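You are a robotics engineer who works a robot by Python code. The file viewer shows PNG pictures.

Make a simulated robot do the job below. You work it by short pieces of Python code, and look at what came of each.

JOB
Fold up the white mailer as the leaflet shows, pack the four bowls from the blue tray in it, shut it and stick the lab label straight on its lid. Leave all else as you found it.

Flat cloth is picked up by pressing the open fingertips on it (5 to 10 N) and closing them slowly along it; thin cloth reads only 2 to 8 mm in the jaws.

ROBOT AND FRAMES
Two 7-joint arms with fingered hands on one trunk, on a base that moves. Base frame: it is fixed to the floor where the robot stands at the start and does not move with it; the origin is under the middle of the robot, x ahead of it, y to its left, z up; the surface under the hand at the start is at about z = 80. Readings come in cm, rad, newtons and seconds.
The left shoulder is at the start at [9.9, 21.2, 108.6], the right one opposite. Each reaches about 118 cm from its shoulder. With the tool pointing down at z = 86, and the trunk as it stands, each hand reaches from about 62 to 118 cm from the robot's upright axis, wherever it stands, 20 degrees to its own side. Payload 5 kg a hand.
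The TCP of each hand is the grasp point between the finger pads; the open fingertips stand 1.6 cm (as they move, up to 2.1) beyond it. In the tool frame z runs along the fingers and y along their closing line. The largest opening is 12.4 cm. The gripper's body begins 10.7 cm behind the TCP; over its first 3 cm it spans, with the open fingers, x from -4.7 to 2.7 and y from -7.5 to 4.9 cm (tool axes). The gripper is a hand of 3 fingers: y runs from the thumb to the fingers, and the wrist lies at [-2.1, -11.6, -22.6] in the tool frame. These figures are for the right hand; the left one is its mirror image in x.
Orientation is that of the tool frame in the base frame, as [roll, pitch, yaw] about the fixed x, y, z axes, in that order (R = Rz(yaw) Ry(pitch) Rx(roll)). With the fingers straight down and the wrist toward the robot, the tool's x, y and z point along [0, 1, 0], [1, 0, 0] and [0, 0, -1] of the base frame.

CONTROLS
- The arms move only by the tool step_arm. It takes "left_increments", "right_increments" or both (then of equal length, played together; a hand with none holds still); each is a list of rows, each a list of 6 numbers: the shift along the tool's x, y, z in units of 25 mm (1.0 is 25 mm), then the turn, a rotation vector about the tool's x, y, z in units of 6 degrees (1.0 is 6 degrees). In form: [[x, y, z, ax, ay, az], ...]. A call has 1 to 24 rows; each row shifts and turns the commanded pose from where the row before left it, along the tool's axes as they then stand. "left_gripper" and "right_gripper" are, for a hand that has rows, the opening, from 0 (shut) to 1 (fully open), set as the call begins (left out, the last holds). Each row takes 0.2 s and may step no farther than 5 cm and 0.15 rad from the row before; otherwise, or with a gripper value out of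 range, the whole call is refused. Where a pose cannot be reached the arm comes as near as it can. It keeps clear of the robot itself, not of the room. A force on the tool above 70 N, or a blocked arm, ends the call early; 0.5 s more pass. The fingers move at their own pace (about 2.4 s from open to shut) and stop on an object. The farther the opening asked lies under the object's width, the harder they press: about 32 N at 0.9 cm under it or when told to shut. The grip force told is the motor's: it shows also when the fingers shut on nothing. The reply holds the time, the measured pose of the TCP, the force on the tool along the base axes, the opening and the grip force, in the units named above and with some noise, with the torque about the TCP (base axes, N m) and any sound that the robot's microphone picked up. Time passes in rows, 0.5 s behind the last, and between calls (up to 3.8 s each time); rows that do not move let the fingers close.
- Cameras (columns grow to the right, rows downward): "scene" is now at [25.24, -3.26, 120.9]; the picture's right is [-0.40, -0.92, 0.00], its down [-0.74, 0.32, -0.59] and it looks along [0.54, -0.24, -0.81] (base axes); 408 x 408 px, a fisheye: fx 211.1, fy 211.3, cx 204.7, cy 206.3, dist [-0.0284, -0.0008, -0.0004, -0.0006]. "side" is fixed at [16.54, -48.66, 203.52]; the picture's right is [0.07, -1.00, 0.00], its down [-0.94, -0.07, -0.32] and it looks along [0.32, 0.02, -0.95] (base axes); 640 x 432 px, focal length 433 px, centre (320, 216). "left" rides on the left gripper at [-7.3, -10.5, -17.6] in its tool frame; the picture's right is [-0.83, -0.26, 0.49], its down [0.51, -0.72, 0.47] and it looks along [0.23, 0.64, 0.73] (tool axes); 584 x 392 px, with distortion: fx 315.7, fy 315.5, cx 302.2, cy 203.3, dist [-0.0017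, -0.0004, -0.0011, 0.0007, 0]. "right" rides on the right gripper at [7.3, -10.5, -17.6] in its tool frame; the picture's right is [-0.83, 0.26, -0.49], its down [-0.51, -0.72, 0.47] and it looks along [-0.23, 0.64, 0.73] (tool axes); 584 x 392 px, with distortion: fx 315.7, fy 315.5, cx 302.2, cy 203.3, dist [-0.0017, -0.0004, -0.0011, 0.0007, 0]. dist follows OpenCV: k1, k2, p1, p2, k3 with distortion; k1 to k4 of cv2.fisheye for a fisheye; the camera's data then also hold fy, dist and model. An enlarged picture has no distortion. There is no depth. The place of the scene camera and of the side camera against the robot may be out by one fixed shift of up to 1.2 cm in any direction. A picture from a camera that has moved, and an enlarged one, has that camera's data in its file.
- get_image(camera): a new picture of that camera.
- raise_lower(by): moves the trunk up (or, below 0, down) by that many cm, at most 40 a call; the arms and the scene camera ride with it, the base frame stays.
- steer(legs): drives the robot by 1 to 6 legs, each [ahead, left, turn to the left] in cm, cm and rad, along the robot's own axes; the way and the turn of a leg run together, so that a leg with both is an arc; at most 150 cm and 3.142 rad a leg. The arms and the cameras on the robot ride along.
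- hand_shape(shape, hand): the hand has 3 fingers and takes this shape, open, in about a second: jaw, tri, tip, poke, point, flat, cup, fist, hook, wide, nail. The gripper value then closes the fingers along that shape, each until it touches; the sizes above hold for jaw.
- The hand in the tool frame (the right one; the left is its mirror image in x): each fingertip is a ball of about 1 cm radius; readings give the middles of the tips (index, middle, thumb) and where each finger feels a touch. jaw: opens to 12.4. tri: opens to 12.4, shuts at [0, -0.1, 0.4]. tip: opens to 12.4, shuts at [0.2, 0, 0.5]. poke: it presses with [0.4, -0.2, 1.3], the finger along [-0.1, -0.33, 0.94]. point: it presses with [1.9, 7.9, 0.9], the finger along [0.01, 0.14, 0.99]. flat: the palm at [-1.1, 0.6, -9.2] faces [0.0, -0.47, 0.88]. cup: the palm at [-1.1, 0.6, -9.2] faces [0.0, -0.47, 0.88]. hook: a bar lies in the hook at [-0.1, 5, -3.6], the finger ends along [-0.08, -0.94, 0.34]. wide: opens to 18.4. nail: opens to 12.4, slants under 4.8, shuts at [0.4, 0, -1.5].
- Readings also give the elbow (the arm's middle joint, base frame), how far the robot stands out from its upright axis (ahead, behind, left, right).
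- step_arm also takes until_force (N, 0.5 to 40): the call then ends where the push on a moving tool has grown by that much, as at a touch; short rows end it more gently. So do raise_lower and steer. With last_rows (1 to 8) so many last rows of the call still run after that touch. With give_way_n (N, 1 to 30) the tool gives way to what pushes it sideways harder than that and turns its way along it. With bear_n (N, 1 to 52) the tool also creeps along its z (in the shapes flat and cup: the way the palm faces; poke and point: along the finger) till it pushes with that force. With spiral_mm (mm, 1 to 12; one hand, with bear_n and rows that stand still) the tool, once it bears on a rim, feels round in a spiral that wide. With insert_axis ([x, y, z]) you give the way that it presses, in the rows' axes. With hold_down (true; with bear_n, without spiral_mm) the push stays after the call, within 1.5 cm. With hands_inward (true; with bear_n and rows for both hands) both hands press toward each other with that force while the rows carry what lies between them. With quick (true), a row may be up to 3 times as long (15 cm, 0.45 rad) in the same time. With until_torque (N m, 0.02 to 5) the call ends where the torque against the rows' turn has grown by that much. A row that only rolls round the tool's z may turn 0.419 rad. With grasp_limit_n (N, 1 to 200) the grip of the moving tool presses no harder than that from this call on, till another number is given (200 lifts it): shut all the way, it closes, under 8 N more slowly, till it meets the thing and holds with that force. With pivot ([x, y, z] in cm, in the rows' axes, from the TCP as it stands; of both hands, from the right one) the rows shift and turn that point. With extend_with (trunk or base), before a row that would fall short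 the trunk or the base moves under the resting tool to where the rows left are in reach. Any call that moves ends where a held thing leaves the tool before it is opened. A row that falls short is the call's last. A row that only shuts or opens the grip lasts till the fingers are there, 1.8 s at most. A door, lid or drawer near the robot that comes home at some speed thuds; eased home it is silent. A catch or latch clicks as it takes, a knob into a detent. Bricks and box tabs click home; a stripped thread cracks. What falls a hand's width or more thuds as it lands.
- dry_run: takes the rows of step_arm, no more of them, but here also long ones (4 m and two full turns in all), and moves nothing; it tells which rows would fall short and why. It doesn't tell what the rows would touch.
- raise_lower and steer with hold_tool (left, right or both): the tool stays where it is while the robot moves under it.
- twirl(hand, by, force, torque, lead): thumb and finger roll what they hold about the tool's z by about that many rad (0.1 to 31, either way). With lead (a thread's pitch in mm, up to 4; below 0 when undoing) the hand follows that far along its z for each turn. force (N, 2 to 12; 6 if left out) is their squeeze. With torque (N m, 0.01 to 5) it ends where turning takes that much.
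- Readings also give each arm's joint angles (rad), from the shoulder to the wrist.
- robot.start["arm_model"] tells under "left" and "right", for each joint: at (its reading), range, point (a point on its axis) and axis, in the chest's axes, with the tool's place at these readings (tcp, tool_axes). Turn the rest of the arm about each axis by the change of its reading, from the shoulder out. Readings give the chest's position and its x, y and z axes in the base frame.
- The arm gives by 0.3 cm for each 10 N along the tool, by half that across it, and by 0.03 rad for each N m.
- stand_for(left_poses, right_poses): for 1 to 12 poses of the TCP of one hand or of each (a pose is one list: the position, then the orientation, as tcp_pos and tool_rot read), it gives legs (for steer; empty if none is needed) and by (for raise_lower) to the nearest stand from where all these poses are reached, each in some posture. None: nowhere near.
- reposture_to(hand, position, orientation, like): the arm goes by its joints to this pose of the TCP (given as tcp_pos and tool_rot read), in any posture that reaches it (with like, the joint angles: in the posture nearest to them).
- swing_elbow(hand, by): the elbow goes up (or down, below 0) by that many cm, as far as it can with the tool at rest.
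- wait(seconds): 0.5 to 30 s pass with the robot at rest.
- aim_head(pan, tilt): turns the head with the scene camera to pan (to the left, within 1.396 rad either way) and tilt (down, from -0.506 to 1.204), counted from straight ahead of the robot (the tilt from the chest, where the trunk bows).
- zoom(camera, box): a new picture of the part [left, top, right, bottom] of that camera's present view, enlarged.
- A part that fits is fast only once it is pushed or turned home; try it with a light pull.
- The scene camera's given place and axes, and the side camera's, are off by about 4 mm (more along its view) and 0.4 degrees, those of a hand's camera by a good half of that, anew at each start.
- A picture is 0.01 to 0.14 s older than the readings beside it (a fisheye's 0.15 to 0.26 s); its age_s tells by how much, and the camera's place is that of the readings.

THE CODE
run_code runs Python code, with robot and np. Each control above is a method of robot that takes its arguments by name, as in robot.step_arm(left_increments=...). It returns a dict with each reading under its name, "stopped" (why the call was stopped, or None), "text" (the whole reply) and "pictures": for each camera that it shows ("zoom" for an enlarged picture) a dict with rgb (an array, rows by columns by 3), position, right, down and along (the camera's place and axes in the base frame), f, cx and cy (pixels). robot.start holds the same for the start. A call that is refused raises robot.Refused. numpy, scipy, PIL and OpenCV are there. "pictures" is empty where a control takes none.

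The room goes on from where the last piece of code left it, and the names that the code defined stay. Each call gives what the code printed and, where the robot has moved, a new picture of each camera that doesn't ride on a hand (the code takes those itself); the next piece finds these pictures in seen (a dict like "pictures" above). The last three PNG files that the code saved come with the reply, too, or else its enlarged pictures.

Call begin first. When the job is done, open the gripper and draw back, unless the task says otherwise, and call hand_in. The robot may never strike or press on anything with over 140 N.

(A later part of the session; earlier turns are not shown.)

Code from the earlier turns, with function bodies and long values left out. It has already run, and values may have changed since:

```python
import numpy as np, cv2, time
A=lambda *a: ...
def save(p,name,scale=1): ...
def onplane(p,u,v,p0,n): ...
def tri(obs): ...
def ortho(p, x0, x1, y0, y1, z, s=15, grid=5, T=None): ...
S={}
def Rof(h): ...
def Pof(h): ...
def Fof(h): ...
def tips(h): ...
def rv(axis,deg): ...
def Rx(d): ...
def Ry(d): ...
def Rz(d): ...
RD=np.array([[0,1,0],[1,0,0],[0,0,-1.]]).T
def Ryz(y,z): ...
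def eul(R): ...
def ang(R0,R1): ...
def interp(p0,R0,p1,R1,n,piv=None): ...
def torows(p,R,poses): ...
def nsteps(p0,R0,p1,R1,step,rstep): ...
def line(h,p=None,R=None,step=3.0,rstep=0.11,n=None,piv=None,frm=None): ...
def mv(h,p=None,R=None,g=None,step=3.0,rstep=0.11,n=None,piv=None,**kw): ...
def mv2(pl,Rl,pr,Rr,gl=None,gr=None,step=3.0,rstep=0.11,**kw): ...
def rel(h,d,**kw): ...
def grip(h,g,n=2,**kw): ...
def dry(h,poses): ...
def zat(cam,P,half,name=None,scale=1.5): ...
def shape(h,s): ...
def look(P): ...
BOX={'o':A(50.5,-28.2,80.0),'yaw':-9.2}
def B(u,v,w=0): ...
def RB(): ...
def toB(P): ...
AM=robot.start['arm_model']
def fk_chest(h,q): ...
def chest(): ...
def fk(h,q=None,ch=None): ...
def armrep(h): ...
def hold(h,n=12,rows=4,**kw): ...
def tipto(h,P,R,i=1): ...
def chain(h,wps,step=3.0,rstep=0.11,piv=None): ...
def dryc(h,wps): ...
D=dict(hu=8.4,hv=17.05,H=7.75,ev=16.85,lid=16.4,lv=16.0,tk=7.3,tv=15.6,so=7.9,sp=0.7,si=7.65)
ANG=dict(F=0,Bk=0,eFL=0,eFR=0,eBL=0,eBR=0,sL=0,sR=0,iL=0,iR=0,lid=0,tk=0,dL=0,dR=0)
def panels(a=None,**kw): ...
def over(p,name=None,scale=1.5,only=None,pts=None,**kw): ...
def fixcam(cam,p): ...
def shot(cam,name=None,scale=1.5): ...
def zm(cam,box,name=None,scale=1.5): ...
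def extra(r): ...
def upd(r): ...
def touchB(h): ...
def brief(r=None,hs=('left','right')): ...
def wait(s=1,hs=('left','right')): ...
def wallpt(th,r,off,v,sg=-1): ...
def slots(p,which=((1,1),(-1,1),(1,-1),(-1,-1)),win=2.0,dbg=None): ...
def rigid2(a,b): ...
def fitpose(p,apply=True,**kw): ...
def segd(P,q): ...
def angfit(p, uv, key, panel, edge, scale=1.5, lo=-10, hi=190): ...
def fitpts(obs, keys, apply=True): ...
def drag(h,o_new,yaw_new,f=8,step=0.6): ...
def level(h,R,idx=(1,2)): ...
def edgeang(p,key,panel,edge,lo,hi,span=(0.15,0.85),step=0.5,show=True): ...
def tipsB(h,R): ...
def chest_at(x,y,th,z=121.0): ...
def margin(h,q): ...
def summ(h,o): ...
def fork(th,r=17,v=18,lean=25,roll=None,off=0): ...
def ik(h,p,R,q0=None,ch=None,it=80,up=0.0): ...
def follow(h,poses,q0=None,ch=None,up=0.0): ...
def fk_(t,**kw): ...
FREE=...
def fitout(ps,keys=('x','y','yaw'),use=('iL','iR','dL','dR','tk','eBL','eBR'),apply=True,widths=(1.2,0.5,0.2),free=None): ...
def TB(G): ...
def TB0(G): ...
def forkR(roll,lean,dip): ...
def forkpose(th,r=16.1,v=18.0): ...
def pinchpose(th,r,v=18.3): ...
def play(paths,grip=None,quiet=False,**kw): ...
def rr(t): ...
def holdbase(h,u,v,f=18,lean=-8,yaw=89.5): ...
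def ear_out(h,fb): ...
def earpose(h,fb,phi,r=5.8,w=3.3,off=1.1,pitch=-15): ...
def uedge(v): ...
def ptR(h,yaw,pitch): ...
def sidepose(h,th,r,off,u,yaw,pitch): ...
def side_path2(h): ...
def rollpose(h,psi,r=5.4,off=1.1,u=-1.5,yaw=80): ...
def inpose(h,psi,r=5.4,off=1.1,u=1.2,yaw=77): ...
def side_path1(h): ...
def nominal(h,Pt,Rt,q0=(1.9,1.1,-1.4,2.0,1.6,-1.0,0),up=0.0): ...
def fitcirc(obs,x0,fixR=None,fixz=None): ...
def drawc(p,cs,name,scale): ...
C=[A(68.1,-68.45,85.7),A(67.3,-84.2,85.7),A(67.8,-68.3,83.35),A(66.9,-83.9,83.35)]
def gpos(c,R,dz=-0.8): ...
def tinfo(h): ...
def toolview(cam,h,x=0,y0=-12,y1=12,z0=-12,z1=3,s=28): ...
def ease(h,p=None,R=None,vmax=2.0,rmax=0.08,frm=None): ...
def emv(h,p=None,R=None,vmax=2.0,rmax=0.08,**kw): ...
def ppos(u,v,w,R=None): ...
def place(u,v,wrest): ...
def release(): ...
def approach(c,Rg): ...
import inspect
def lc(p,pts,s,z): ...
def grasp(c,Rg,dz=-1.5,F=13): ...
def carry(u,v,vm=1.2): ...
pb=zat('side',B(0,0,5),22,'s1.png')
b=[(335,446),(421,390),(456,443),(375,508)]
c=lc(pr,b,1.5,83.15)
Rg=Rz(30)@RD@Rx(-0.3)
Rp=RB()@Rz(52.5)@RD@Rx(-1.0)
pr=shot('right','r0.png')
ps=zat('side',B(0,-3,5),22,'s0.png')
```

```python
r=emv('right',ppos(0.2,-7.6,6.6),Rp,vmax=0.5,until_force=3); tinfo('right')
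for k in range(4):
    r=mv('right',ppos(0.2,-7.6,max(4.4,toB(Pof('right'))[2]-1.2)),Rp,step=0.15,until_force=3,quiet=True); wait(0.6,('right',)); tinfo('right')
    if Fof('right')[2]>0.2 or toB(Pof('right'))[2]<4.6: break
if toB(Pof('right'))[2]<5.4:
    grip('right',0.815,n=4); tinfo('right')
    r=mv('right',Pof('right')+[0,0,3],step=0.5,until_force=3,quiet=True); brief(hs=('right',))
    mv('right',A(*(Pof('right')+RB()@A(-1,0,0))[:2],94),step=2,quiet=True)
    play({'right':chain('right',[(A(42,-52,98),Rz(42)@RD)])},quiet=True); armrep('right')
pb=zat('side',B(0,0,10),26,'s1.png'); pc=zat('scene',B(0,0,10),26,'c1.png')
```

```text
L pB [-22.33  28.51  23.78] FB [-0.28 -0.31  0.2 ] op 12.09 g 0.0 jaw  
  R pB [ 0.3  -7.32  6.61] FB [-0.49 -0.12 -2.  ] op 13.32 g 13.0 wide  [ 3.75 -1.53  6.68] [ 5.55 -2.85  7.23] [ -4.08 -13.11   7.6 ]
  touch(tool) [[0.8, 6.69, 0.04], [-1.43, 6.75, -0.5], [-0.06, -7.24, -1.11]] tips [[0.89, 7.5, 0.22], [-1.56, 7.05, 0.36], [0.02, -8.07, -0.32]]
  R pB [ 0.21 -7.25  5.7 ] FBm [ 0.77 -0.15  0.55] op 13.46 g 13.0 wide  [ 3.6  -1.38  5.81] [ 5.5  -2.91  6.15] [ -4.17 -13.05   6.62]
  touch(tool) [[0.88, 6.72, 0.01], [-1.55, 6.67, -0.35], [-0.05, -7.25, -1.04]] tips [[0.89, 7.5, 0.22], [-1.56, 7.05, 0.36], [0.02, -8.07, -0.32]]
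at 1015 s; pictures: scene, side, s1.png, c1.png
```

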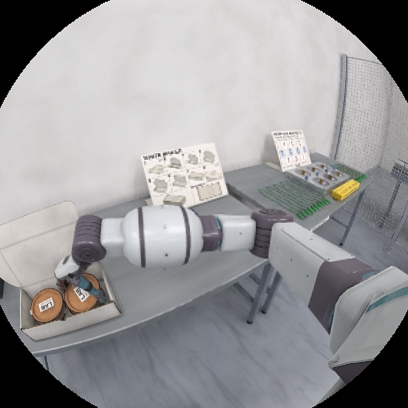

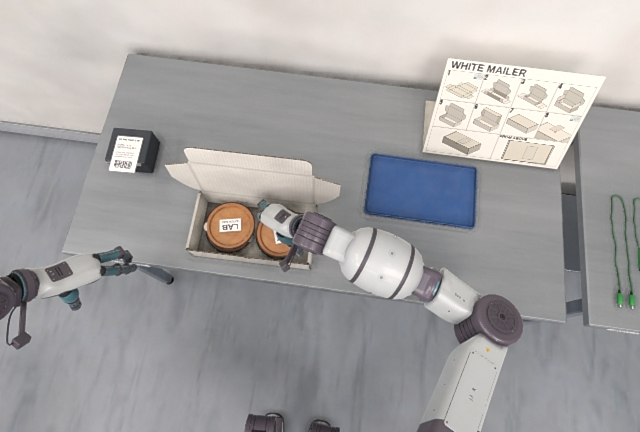

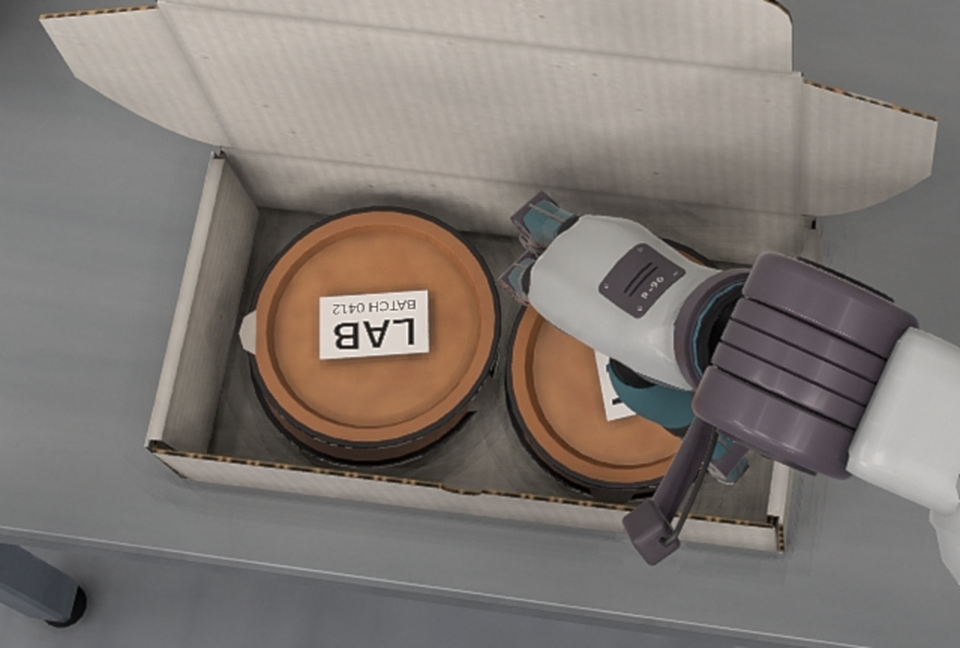

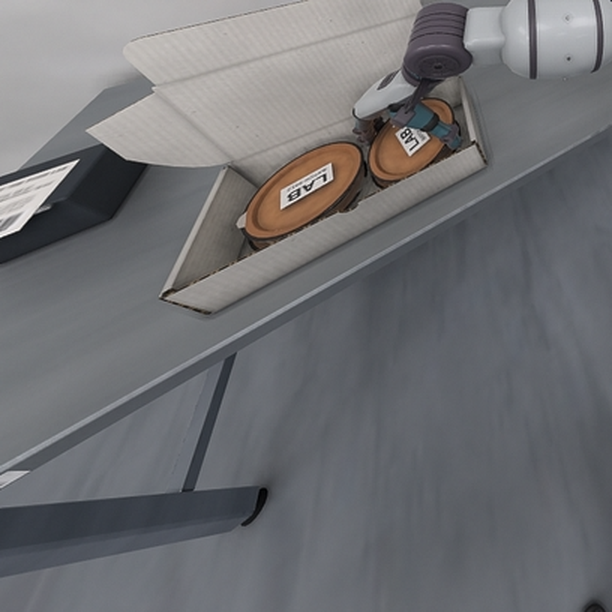

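```python
for k in range(3):
    r=mv('right',ppos(0.2,-7.6,4.8),Rp,step=0.12,until_force=4,quiet=True); wait(0.6,('right',)); tinfo('right')
    if Fof('right')[2]>3 or toB(Pof('right'))[2]<5.05: break
if toB(Pof('right'))[2]<5.4:
    grip('right',0.815,n=4); tinfo('right')
    r=mv('right',Pof('right')+[0,0,3],step=0.5,until_force=3,quiet=True); brief(hs=('right',))
    mv('right',A(*(Pof('right')+RB()@A(-1,0,0))[:2],94),step=2,quiet=True)
    play({'right':chain('right',[(A(42,-52,98),Rz(42)@RD)])},quiet=True); armrep('right')
pb=zat('side',B(0,0,10),26,'s1.png'); pc=zat('scene',B(0,0,10),26,'c1.png'); pl=zm('side',[420,55,610,175]); save(pl['rgb'],'l.png')
```

```text
R pB [ 0.23 -7.38  4.67] FBm [0.7  0.2  1.21] op 13.62 g 13.0 wide  [ 3.55 -1.54  5.16] [ 5.57 -3.    5.02] [ -4.09 -13.19   5.67]
  touch(tool) [[0.91, 6.66, -0.36], [-1.58, 6.73, -0.22], [-0.11, -7.22, -1.14]] tips [[0.79, 7.54, 0.19], [-1.49, 7.2, 0.43], [-0.15, -8.14, -0.32]]
  L pB [-22.35  28.51  23.79] FBm [-0.08  0.1   0.  ] op 12.09 g 0.1 jaw  
  R pB [ 0.11 -7.5   4.68] FBm [ 0.25 -0.25  0.12] op 15.05 g 0.0 wide  
  touch(tool) None tips [[0.8, 8.39, -0.43], [-1.55, 8.42, -0.31], [0.17, -8.49, -0.49]]
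  R pB [ 0.2  -7.32  7.69] FB [-0.39 -0.22  0.5 ] op 15.05 g 0.1 wide  
right q [ 1.74  0.9  -1.14  2.24  1.18 -1.24  0.49] elbow [  16.67 -100.51  109.97] wrist [ 34.85 -61.48 120.38] fk err [ 0.06 -0.08 -0.02]
at 1025 s; pictures: scene, side, s1.png, c1.png, l.png
```

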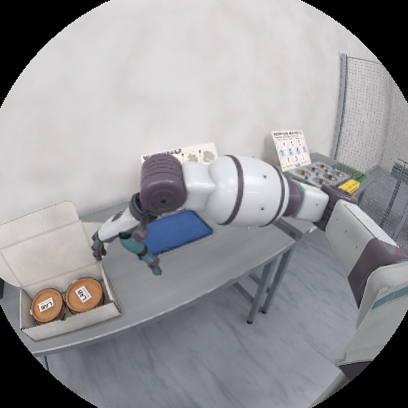

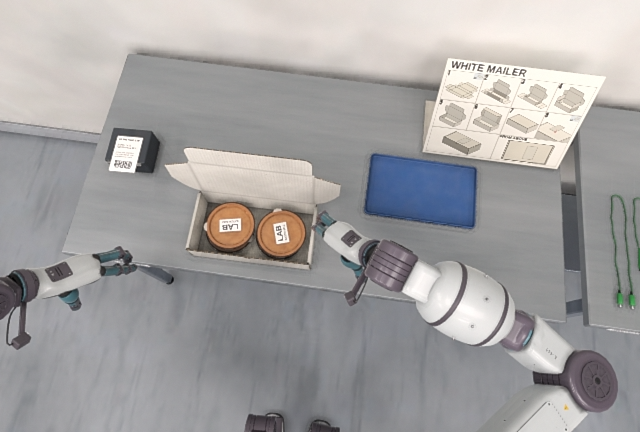

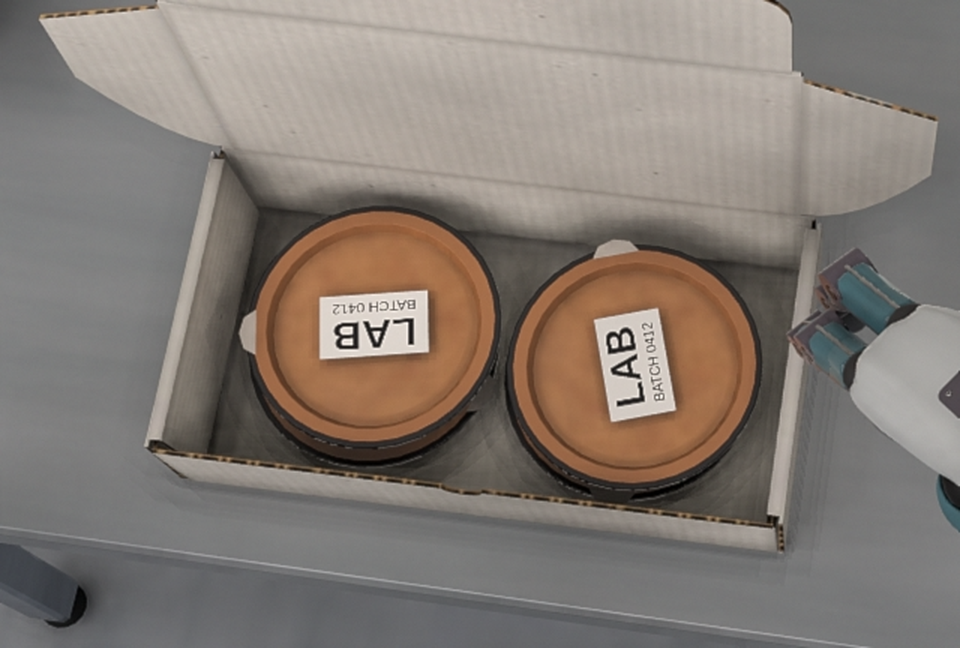

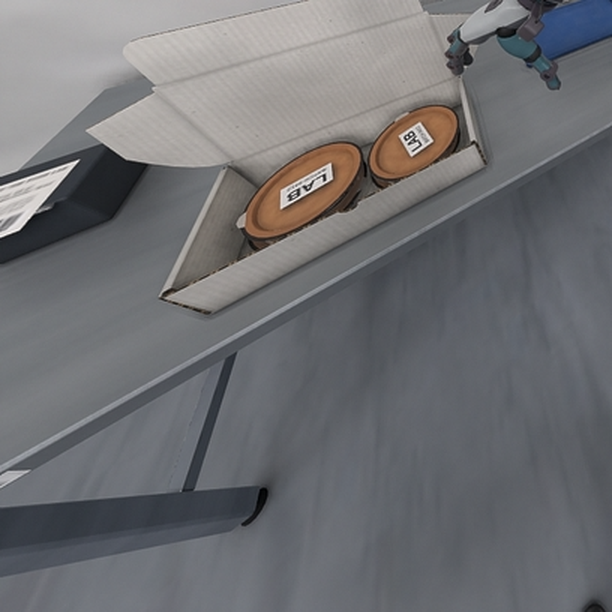

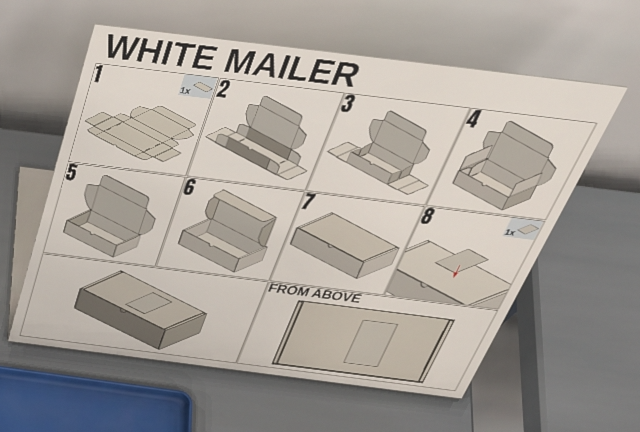

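```python
print('last bowl',toB(lc(pb,[(594,318),(658,307),(676,410),(610,421)],1.5,85.4)))
import glob
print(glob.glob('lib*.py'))
print(D,ANG,BOX)
import re
src={f:open(f).read() for f in sorted(glob.glob('lib*.py'))}
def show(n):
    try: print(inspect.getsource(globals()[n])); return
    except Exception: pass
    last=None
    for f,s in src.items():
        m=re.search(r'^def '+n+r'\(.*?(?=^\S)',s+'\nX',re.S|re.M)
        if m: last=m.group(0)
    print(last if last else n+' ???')
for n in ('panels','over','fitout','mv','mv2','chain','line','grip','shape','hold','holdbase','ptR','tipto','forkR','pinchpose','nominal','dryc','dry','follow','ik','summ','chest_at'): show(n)
```

```text
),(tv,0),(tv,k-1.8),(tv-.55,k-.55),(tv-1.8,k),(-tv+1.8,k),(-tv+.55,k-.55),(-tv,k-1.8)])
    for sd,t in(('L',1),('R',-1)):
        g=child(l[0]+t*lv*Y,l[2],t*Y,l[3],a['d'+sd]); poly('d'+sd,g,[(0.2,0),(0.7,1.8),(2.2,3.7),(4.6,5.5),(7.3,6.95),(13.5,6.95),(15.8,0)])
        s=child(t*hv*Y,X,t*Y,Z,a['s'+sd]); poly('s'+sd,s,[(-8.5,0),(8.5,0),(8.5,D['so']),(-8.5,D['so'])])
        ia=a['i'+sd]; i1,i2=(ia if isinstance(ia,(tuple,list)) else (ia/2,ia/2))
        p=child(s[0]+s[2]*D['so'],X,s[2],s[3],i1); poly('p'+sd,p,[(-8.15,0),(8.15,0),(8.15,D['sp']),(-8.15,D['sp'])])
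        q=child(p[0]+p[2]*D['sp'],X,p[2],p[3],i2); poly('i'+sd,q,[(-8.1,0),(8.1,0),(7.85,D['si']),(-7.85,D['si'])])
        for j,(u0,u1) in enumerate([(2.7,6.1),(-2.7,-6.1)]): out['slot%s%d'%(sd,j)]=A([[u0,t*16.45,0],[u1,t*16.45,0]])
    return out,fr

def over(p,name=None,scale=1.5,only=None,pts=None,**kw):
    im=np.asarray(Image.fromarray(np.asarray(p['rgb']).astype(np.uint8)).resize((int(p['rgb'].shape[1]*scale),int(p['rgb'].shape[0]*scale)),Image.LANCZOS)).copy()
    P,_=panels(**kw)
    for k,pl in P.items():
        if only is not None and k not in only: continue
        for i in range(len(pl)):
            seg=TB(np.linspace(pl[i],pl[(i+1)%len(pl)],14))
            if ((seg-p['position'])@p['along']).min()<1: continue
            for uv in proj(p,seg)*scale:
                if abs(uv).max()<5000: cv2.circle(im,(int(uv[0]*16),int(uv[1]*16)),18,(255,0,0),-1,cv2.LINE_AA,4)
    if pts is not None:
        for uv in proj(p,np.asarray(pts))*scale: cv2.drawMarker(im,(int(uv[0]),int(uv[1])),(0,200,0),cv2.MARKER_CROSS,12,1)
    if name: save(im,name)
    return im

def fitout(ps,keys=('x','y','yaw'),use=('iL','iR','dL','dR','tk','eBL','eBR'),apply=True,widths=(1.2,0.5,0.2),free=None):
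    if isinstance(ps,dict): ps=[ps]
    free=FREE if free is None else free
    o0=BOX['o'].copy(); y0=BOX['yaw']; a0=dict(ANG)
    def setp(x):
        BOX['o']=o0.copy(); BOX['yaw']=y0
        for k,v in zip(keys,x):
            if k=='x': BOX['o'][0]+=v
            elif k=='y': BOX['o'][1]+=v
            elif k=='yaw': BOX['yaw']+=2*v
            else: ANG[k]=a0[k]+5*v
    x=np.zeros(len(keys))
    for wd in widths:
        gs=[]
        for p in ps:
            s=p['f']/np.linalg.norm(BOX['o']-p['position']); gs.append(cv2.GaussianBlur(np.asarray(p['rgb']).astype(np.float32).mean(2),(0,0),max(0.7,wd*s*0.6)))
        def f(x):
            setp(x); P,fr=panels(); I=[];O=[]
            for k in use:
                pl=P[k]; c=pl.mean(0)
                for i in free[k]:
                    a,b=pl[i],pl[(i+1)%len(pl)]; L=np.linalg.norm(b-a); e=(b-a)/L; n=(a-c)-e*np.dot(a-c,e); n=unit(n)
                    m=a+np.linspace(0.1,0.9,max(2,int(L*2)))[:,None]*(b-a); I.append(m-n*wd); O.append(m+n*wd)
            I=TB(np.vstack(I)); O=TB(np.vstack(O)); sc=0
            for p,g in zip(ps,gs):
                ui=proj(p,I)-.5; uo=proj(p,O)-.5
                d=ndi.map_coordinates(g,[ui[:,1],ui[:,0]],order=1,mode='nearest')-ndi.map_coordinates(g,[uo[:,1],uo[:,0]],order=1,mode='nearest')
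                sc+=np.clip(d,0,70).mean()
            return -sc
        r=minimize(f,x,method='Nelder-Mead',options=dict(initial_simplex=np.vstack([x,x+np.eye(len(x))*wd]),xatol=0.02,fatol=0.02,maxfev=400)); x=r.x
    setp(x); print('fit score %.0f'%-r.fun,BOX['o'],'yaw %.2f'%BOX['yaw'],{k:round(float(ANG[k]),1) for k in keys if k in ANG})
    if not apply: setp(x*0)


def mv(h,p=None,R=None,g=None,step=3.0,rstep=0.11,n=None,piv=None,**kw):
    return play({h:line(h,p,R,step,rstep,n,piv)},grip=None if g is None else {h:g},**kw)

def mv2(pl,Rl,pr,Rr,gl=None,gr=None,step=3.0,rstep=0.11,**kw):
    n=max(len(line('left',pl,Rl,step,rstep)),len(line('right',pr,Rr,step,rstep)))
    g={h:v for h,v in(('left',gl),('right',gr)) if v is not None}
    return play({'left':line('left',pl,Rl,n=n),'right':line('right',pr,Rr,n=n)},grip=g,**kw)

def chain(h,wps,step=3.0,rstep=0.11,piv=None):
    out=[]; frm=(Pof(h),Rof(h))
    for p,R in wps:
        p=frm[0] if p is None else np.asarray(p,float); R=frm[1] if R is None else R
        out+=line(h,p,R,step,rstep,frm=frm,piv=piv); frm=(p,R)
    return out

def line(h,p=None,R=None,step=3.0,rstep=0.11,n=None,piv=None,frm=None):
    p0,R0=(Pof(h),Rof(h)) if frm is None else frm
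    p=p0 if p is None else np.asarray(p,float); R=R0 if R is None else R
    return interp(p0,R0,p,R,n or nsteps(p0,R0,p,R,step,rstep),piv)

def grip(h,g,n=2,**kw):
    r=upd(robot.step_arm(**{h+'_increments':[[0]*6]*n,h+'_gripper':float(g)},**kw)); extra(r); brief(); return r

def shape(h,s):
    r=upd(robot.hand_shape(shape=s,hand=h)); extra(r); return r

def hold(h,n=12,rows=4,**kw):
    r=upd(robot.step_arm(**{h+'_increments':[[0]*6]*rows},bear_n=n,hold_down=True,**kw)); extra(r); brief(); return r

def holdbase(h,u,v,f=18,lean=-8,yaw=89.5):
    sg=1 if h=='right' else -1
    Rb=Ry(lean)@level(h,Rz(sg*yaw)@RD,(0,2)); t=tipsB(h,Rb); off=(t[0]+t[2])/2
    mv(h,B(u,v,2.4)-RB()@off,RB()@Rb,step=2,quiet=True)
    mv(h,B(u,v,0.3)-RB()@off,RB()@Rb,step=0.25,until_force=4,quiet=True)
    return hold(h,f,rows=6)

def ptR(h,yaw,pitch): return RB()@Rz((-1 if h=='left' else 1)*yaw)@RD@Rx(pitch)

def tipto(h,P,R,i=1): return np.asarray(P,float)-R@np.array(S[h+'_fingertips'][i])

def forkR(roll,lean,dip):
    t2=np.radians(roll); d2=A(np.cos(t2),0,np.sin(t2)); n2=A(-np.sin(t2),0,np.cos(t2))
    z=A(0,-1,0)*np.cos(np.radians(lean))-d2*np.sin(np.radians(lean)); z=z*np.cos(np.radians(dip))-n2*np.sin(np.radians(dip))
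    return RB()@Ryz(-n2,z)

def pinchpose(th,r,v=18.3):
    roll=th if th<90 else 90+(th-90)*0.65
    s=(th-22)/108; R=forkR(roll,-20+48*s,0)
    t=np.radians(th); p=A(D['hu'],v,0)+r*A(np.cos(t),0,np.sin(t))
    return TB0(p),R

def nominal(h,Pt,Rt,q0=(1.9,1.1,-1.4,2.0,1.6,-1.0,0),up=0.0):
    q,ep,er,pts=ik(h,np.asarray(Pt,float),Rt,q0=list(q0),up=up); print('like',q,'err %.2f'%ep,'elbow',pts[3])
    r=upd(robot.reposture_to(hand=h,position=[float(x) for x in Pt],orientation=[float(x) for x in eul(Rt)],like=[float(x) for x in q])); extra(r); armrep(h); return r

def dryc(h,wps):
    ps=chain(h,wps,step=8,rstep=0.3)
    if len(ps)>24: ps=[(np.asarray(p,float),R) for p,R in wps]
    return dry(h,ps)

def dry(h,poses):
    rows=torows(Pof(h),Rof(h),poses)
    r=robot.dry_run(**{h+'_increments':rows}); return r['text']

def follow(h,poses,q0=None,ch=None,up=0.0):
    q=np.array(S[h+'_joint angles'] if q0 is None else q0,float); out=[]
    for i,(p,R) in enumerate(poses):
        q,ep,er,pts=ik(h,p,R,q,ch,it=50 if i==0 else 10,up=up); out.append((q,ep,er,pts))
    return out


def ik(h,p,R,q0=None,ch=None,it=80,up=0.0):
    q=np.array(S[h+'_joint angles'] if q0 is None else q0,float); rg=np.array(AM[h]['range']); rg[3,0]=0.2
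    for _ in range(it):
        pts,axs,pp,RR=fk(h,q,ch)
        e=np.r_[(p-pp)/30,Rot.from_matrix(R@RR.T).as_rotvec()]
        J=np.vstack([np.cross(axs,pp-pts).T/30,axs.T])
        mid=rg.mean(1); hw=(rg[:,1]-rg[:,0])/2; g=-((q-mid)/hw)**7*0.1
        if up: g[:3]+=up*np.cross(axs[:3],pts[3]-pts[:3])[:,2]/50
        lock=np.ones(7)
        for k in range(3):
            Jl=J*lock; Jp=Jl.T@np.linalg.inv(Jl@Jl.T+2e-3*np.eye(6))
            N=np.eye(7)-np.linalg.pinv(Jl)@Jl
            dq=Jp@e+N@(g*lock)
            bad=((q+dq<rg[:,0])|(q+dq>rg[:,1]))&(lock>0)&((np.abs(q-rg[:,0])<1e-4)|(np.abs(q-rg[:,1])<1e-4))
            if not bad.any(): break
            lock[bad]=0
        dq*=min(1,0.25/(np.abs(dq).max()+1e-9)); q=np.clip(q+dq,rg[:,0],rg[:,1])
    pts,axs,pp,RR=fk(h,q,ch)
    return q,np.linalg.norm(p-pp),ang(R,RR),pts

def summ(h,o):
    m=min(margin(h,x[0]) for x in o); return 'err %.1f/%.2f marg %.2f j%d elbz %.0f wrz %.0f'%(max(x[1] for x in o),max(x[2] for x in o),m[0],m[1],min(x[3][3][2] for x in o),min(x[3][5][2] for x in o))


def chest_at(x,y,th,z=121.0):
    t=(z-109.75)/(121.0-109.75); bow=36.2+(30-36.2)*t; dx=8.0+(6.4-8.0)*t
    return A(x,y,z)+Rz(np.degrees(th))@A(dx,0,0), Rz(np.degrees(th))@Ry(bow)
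at 1025 s; pictures: none, as the robot has not moved
```

```python
print('last bowl',toB(lc(pb,[(594,318),(658,307),(676,410),(610,421)],1.5,85.4)))
print(D,ANG,BOX,FREE)
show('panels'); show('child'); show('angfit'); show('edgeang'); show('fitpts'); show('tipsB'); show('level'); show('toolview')
print(S['chest position'],S['chest axes'],S['head pan, tilt'],S['stands out'])
```

```text
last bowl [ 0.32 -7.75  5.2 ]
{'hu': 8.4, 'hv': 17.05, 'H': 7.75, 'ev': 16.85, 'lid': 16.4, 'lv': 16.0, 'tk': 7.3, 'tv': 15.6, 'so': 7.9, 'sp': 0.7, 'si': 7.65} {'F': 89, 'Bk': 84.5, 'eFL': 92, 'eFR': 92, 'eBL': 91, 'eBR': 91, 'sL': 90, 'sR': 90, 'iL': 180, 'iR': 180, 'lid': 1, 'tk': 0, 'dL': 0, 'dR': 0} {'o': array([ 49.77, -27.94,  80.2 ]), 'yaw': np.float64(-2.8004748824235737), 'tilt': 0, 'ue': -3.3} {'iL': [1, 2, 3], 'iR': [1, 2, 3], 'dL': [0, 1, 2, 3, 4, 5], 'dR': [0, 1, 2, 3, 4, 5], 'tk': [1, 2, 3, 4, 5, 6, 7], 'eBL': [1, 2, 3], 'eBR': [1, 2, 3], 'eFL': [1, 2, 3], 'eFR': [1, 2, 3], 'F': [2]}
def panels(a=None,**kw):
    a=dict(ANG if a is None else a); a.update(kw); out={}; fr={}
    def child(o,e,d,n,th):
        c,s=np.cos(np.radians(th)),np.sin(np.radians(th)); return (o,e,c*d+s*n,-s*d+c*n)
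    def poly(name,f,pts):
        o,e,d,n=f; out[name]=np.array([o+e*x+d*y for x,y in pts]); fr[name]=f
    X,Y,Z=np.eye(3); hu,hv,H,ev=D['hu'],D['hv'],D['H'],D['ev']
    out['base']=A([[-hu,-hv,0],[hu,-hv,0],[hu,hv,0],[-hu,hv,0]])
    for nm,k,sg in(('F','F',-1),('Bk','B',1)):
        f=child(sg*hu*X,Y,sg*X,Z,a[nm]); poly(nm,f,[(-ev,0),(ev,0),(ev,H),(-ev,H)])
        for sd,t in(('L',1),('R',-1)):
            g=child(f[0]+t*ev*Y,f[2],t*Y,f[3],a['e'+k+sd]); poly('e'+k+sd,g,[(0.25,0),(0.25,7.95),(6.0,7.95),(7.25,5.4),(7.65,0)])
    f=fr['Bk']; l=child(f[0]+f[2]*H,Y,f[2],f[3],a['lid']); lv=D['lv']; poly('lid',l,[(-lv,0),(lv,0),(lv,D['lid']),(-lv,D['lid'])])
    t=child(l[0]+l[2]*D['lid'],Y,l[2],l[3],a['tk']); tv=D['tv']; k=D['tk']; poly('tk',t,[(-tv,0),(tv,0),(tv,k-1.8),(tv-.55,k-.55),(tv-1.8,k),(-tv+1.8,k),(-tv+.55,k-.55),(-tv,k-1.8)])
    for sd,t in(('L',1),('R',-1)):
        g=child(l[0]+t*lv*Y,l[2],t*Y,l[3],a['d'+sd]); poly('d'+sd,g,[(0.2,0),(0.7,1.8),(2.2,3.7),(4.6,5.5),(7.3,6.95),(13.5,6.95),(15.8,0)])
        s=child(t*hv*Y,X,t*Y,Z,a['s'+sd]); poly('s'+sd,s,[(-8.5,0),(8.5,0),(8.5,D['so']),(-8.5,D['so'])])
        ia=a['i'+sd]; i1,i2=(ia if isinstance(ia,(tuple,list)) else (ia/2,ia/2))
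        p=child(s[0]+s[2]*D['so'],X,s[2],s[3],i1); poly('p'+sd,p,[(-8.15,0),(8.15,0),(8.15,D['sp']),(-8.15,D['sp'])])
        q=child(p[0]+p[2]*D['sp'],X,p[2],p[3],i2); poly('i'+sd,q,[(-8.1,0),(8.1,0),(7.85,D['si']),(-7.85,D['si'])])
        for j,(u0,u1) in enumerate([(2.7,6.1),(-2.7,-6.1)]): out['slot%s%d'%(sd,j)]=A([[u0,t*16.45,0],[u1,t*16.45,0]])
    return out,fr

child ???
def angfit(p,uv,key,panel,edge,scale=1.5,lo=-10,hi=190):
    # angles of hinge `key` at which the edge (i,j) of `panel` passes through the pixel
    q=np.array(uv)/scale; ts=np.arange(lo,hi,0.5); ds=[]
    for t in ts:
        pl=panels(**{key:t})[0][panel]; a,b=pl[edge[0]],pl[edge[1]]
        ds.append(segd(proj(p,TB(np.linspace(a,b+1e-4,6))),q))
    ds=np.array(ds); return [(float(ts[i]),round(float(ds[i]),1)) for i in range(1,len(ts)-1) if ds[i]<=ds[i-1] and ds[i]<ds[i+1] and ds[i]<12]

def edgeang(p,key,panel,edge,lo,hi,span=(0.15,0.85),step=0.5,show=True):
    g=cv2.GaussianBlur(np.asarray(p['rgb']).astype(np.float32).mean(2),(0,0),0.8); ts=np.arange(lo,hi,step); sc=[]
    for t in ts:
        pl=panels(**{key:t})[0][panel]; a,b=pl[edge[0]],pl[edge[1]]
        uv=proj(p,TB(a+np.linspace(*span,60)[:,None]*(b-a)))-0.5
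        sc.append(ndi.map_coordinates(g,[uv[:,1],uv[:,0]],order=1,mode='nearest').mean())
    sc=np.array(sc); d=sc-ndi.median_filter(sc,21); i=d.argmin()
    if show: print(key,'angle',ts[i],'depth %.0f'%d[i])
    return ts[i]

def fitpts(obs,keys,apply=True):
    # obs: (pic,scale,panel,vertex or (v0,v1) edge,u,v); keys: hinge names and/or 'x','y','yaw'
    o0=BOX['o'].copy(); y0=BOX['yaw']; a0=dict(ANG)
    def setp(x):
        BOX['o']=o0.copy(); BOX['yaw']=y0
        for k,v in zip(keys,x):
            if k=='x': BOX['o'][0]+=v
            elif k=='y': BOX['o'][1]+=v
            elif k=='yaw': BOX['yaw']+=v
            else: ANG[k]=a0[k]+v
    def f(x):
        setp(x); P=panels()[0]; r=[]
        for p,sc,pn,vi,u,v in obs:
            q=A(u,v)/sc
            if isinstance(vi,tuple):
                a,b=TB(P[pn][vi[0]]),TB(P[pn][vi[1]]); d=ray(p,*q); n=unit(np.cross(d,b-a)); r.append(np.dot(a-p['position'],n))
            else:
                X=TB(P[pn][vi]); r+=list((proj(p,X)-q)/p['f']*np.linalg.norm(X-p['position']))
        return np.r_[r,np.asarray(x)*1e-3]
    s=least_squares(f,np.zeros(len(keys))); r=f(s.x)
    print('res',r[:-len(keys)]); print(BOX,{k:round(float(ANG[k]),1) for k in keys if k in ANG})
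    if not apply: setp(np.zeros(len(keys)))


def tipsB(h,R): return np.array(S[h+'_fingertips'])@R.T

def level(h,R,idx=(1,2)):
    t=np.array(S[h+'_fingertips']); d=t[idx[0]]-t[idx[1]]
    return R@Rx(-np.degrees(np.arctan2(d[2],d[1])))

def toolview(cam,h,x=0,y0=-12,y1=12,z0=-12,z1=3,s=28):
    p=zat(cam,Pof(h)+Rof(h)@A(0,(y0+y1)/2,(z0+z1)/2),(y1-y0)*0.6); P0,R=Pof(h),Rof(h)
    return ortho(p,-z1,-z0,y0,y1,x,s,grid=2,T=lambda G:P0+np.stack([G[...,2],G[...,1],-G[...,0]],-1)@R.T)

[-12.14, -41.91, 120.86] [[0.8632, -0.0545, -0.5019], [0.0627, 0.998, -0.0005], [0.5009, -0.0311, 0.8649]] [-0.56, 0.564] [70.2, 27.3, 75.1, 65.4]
at 1025 s; pictures: none, as the robot has not moved
```

```python
def shakeR(h,psi,dip=10,roll=0):
    sg=1 if h=='left' else -1
    z=A(np.cos(np.radians(psi)),-sg*np.sin(np.radians(psi)),0); y=A(np.sin(np.radians(psi)),sg*np.cos(np.radians(psi)),0)
    R=np.stack([np.cross(y,z),y,z],1)
    R=R@Ry(sg*dip)@Rz(-sg*roll)
    return RB()@R
TIP={'left':A(-1.83,7.9,0.0),'right':A(1.83,7.9,0.0)}
def tp(h,P,R): return np.asarray(P)-R@TIP[h]
def onpanel(name,x,y,n,**kw):
    o,e,d,nn=panels(**kw)[1][name]; return TB(o+e*x+d*y+nn*n)
print(shakeR('left',55),shakeR('left',55,10,30))
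for bx in (-18,-22,-26,-30):
    ch=chest_at(bx,-24.4,-0.049)
    print('base',bx)
    for psi,dip,roll in((55,10,0),(55,10,25),(70,10,0),(40,10,25),(60,0,20)):
        R=shakeR('left',psi,dip,roll); ps=[(tp('left',onpanel('lid',v,11.6,n),R),R) for v,n in((0,10),(0,2.5),(-10,1.2))]
        o=follow('left',ps,q0=(1.9,1.1,-1.4,2.0,1.6,-1.0,0),ch=ch); print('  L',psi,dip,roll,summ('left',o),o[1][0])
    for yaw,pitch in((90,-10),(90,-30),(75,-20),(60,-10)):
        R=ptR('right',yaw,pitch); ps=[(tp('right',onpanel('tk',0,5.9,-1.15,tk=t),R),R) for t in range(0,120,15)]
        o=follow('right',ps,q0=(1.9,1.1,-1.4,2.0,1.6,-1.0,0),ch=ch); print('  R',yaw,pitch,summ('right',o),o[0][0])
print(AM['left']['range'])
```

```text
[[-0.09  0.85  0.52]
 [ 0.15  0.53 -0.83]
 [-0.98  0.   -0.17]] [[-0.5   0.69  0.52]
 [-0.14  0.53 -0.83]
 [-0.85 -0.49 -0.17]]
base -18
  L 55 10 0 err 0.0/0.00 marg 0.09 j4 elbz 75 wrz 100 [ 0.78  0.37 -0.63  2.27 -0.23 -0.95  2.09]
  L 55 10 25 err 0.0/0.00 marg 0.03 j4 elbz 77 wrz 108 [ 0.89  0.26 -0.57  2.32  0.02 -1.36  2.25]
  L 70 10 0 err 0.0/0.00 marg 0.10 j4 elbz 78 wrz 100 [ 0.84  0.59 -0.62  2.25  0.16 -0.71  1.99]
  L 40 10 25 err 0.0/0.00 marg 0.11 j4 elbz 74 wrz 108 [ 0.83  0.01 -0.6   2.25 -0.39 -1.47  2.25]
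  L 60 0 20 err 0.0/0.00 marg 0.05 j4 elbz 74 wrz 103 [ 0.74  0.29 -0.49  2.3   0.06 -1.    2.17]
  R 90 -10 err 0.0/0.00 marg 0.65 j6 elbz 111 wrz 123 [ 1.95  0.63 -1.13  1.35  2.   -1.35 -0.87]
  R 90 -30 err 0.0/0.00 marg 0.74 j5 elbz 99 wrz 114 [ 1.69  0.63 -0.87  1.36  2.12 -1.25 -1.02]
  R 75 -20 err 0.0/0.00 marg 0.67 j4 elbz 108 wrz 119 [ 1.84  0.78 -1.09  1.6   1.94 -1.02 -0.64]
  R 60 -10 err 0.0/0.00 marg 0.52 j4 elbz 114 wrz 123 [ 1.99  0.82 -1.24  1.76  1.65 -1.02 -0.14]
base -22
  L 55 10 0 err 0.0/0.00 marg 0.16 j4 elbz 76 wrz 100 [ 0.83  0.35 -0.61  2.19 -0.18 -0.92  2.07]
  L 55 10 25 err 0.0/0.00 marg 0.11 j4 elbz 78 wrz 108 [ 0.95  0.26 -0.56  2.23  0.06 -1.32  2.25]
  L 70 10 0 err 0.0/0.00 marg 0.18 j4 elbz 79 wrz 100 [ 0.9   0.57 -0.62  2.16  0.22 -0.68  1.96]
  L 40 10 25 err 0.0/0.00 marg 0.18 j4 elbz 75 wrz 108 [ 0.89  0.02 -0.57  2.17 -0.34 -1.43  2.27]
  L 60 0 20 err 0.0/0.00 marg 0.13 j4 elbz 75 wrz 103 [ 0.8   0.28 -0.48  2.21  0.11 -0.96  2.15]
  R 90 -10 err 0.0/0.00 marg 0.61 j6 elbz 111 wrz 123 [ 1.97  0.55 -1.13  1.19  1.99 -1.4  -0.94]
  R 90 -30 err 0.0/0.00 marg 0.70 j6 elbz 100 wrz 114 [ 1.73  0.55 -0.87  1.2   2.1  -1.31 -1.08]
  R 75 -20 err 0.0/0.00 marg 0.79 j4 elbz 107 wrz 119 [ 1.85  0.71 -1.08  1.47  1.94 -1.07 -0.7 ]
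  R 60 -10 err 0.0/0.00 marg 0.63 j4 elbz 114 wrz 123 [ 1.99  0.76 -1.23  1.63  1.67 -1.04 -0.22]
base -26
  L 55 10 0 err 0.0/0.00 marg 0.24 j4 elbz 77 wrz 100 [ 0.88  0.33 -0.59  2.1  -0.14 -0.87  2.04]
  L 55 10 25 err 0.0/0.00 marg 0.20 j4 elbz 79 wrz 108 [ 1.    0.26 -0.55  2.13  0.1  -1.27  2.24]
  L 70 10 0 err 0.0/0.00 marg 0.27 j4 elbz 80 wrz 100 [ 0.96  0.56 -0.63  2.06  0.28 -0.64  1.92]
  L 40 10 25 err 0.0/0.00 marg 0.26 j4 elbz 76 wrz 108 [ 0.95  0.03 -0.55  2.08 -0.29 -1.39  2.28]
  L 60 0 20 err 0.0/0.00 marg 0.22 j4 elbz 76 wrz 103 [ 0.87  0.27 -0.47  2.12  0.15 -0.93  2.14]
  R 90 -10 err 0.0/0.00 marg 0.57 j6 elbz 111 wrz 123 [ 2.    0.46 -1.13  1.    1.99 -1.44 -1.03]
  R 90 -30 err 0.0/0.00 marg 0.63 j6 elbz 101 wrz 114 [ 1.78  0.47 -0.86  1.01  2.09 -1.37 -1.15]
  R 75 -20 err 0.0/0.00 marg 0.89 j6 elbz 107 wrz 119 [ 1.86  0.63 -1.06  1.32  1.94 -1.11 -0.77]
  R 60 -10 err 0.0/0.00 marg 0.75 j4 elbz 114 wrz 123 [ 1.99  0.69 -1.22  1.5   1.69 -1.05 -0.3 ]
base -30
  L 55 10 0 err 0.0/0.00 marg 0.33 j4 elbz 78 wrz 100 [ 0.93  0.31 -0.57  2.   -0.1  -0.83  2.02]
  L 55 10 25 err 0.0/0.00 marg 0.29 j4 elbz 80 wrz 108 [ 1.06  0.26 -0.55  2.04  0.14 -1.22  2.23]
  L 70 10 0 err 0.0/0.00 marg 0.36 j4 elbz 82 wrz 100 [ 1.03  0.54 -0.64  1.96  0.33 -0.6   1.88]
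  L 40 10 25 err 0.0/0.00 marg 0.28 j2 elbz 77 wrz 108 [ 1.01  0.03 -0.53  1.99 -0.26 -1.34  2.29]
  L 60 0 20 err 0.0/0.00 marg 0.31 j4 elbz 77 wrz 103 [ 0.93  0.27 -0.47  2.02  0.19 -0.89  2.12]
  R 90 -10 err 0.0/0.00 marg 0.51 j6 elbz 112 wrz 123 [ 2.04  0.35 -1.12  0.75  1.97 -1.5  -1.15]
  R 90 -30 err 0.0/0.00 marg 0.56 j6 elbz 102 wrz 114 [ 1.85  0.36 -0.86  0.77  2.07 -1.44 -1.25]
  R 75 -20 err 0.0/0.00 marg 0.84 j6 elbz 107 wrz 119 [ 1.88  0.55 -1.04  1.15  1.94 -1.16 -0.85]
  R 60 -10 err 0.0/0.00 marg 0.87 j4 elbz 113 wrz 123 [ 2.    0.62 -1.21  1.36  1.71 -1.08 -0.38]
[[-1.15192, 2.96706], [-0.40143, 2.56563], [-2.56563, 2.56563], [0.03491, 2.51327], [-2.86234, 2.86234], [-2.00713, 2.00713], [-3.00197, 3.00197]]
at 1025 s; pictures: none, as the robot has not moved
```

```python
def goto(x,y,th):
    x0,y0,t0=S['robot x, y, heading']; d=Rz(-np.degrees(t0))@A(x-x0,y-y0,0)
    r=upd(robot.steer(legs=[[float(d[0]),float(d[1]),float(th-t0)]])); extra(r); print('base',S['robot x, y, heading']); return r
shape('right','point'); shape('left','point')
goto(-25,-24.3,-0.049)
r=upd(robot.aim_head(pan=0.0,tilt=0.15))
print(S['left_fingertips'],S['right_fingertips']); armrep('left'); armrep('right')
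ps=zat('side',B(4,0,14),30); pc=zat('scene',B(4,0,14),30)
fitout([ps],keys=('Bk','lid','dL','dR'),use=('dL','dR','tk'),apply=False)
over(ps,'s0.png'); _=over(pc,'c0.png',scale=2)
```

```text
base [-25.16, -24.15, -0.047]
[[-1.82, 7.78, -0.1], [1.36, -0.83, -6.91], [-2.22, 3.73, -3.35]] [[1.95, 7.74, 0.01], [-1.42, -0.9, -6.89], [2.3, 3.63, -3.29]]
left q [ 1.9   1.93 -1.26  2.27  1.97 -1.03 -0.44] elbow [-26.94  43.06 123.79] wrist [ 15.01  29.07 126.64] fk err [ 0.02 -0.1   0.06]
right q [ 1.74  0.9  -1.14  2.24  1.18 -1.24  0.49] elbow [ 10.76 -82.8  110.16] wrist [ 28.45 -43.56 120.63] fk err [0.04 0.03 0.09]
fit score 52 [ 49.77 -27.94  80.2 ] yaw -2.80 {'Bk': 84.1, 'lid': 1.6, 'dL': 1.0, 'dR': 1.0}
at 1032 s; pictures: scene, side, s0.png, c0.png
```

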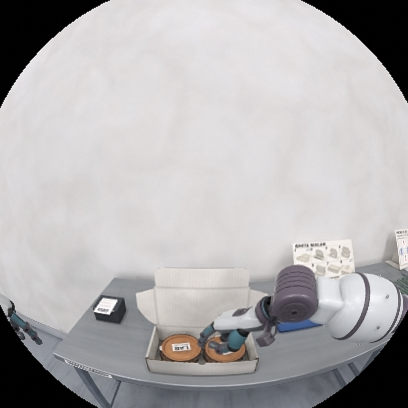

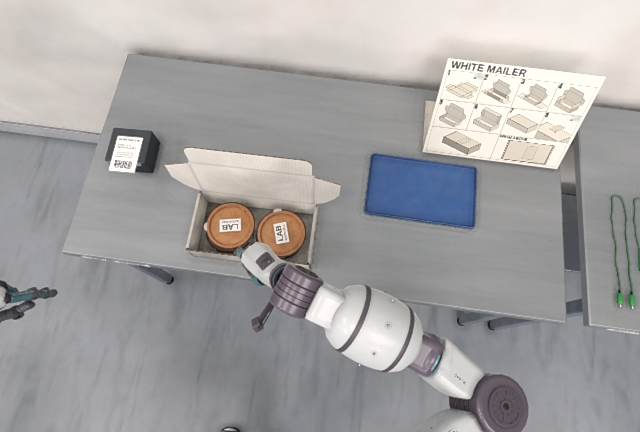

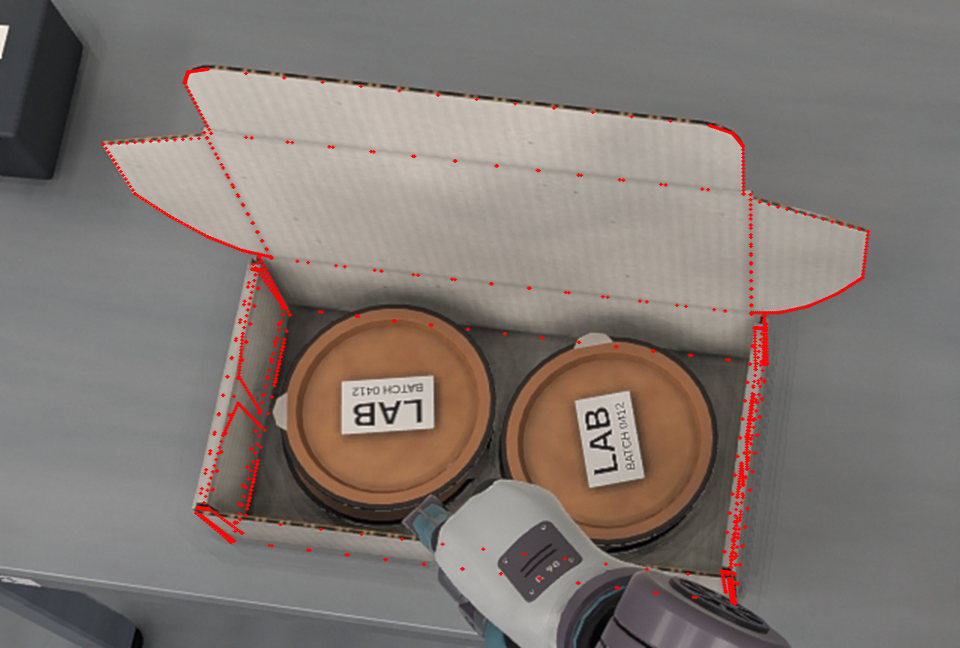

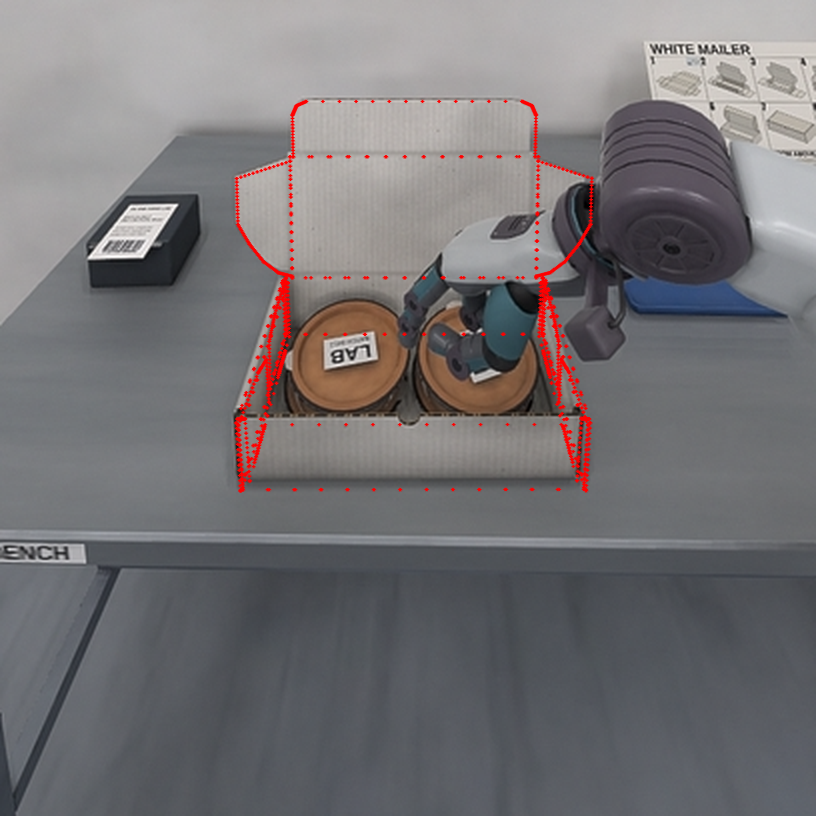

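```python
TIP={'left':A(-1.85,7.78,-0.05),'right':A(1.9,7.78,-0.03)}
RL=shakeR('left',80,10,-10)
psL=[(tp('left',B(-6,34,24),RL),RL),(tp('left',B(11.8,28,18),RL),RL)]+[(tp('left',onpanel('dL',9.5,5.6,-1.15,dL=t),RL),RL) for t in range(0,135,15)]
o=follow('left',psL,q0=(1.9,1.1,-1.4,2.0,1.6,-1.0,0)); print(summ('left',o)); 
for x in o[:3]+o[-1:]: print(x[0],'elb',x[3][3],'wr',x[3][5])
o=follow('left',psL,q0=(1.9,1.1,-1.4,2.0,1.6,-1.0,0),up=1.0); print(summ('left',o)); 
for x in o[:3]+o[-1:]: print(x[0],'elb',x[3][3],'wr',x[3][5])
RR=ptR('right',40,-35)
psR=[(tp('right',onpanel('lid',11,11,n),RR),RR) for n in (8,1.2)]
o=follow('right',psR); print(summ('right',o),o[-1][0],toB(o[-1][3][5]))
print(dryc('left',psL[:3]))
```

```text
err 2.4/0.09 marg 0.00 j3 elbz 93 wrz 94
[ 2.85  1.82 -2.57  2.12  2.86 -0.33 -0.29] elb [-18.78  43.54 110.95] wr [ 22.07  27.61 104.51]
[ 1.03  1.08 -0.7   1.67  2.84 -0.35 -0.39] elb [ 0.37 36.9  99.92] wr [41.25 20.66 94.61]
[ 1.    0.98 -0.65  1.74  2.5  -0.27 -0.13] elb [ 1.35 34.32 96.07] wr [40.69 14.03 94.02]
[ 0.92  1.   -0.68  1.97  1.82 -0.09  0.51] elb [-0.68 34.8  95.46] wr [33.78  6.96 94.54]
err 2.4/0.09 marg 0.00 j3 elbz 98 wrz 94
[ 2.85  1.82 -2.57  2.12  2.86 -0.33 -0.29] elb [-18.78  43.54 110.95] wr [ 22.07  27.61 104.51]
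[ 1.04  1.09 -0.71  1.67  2.86 -0.35 -0.41] elb [  0.51  36.96 100.15] wr [41.31 20.58 94.66]
[ 1.09  1.04 -0.81  1.74  2.86 -0.23 -0.44] elb [ 2.34 35.63 99.12] wr [40.69 14.03 94.02]
[ 1.    1.04 -0.79  1.97  2.52 -0.03 -0.15] elb [ 0.3 35.8 97.8] wr [33.78  6.95 94.54]
err 0.0/0.00 marg 0.42 j4 elbz 97 wrz 106 [ 1.49  0.66 -1.11  1.92  0.49 -0.65  0.68] [-10.64 -10.59  26.12]
left hand would fall short: row 6, 7, 8, 9, 10 (row 6: joint 3, 5 at its end (1 is at the shoulder); short by 2.8 cm and 0.192 rad; another posture of the arm reaches the last pose; with extend_with the robot looks for a place from which the rows are in reach)
left fingertips at the last pose, as now bent (base frame): [[61.7, -7.0, 97.1], [52.9, -0.4, 93.8], [57.3, -4.3, 97.5]]
at 1032 s; pictures: scene, side
```

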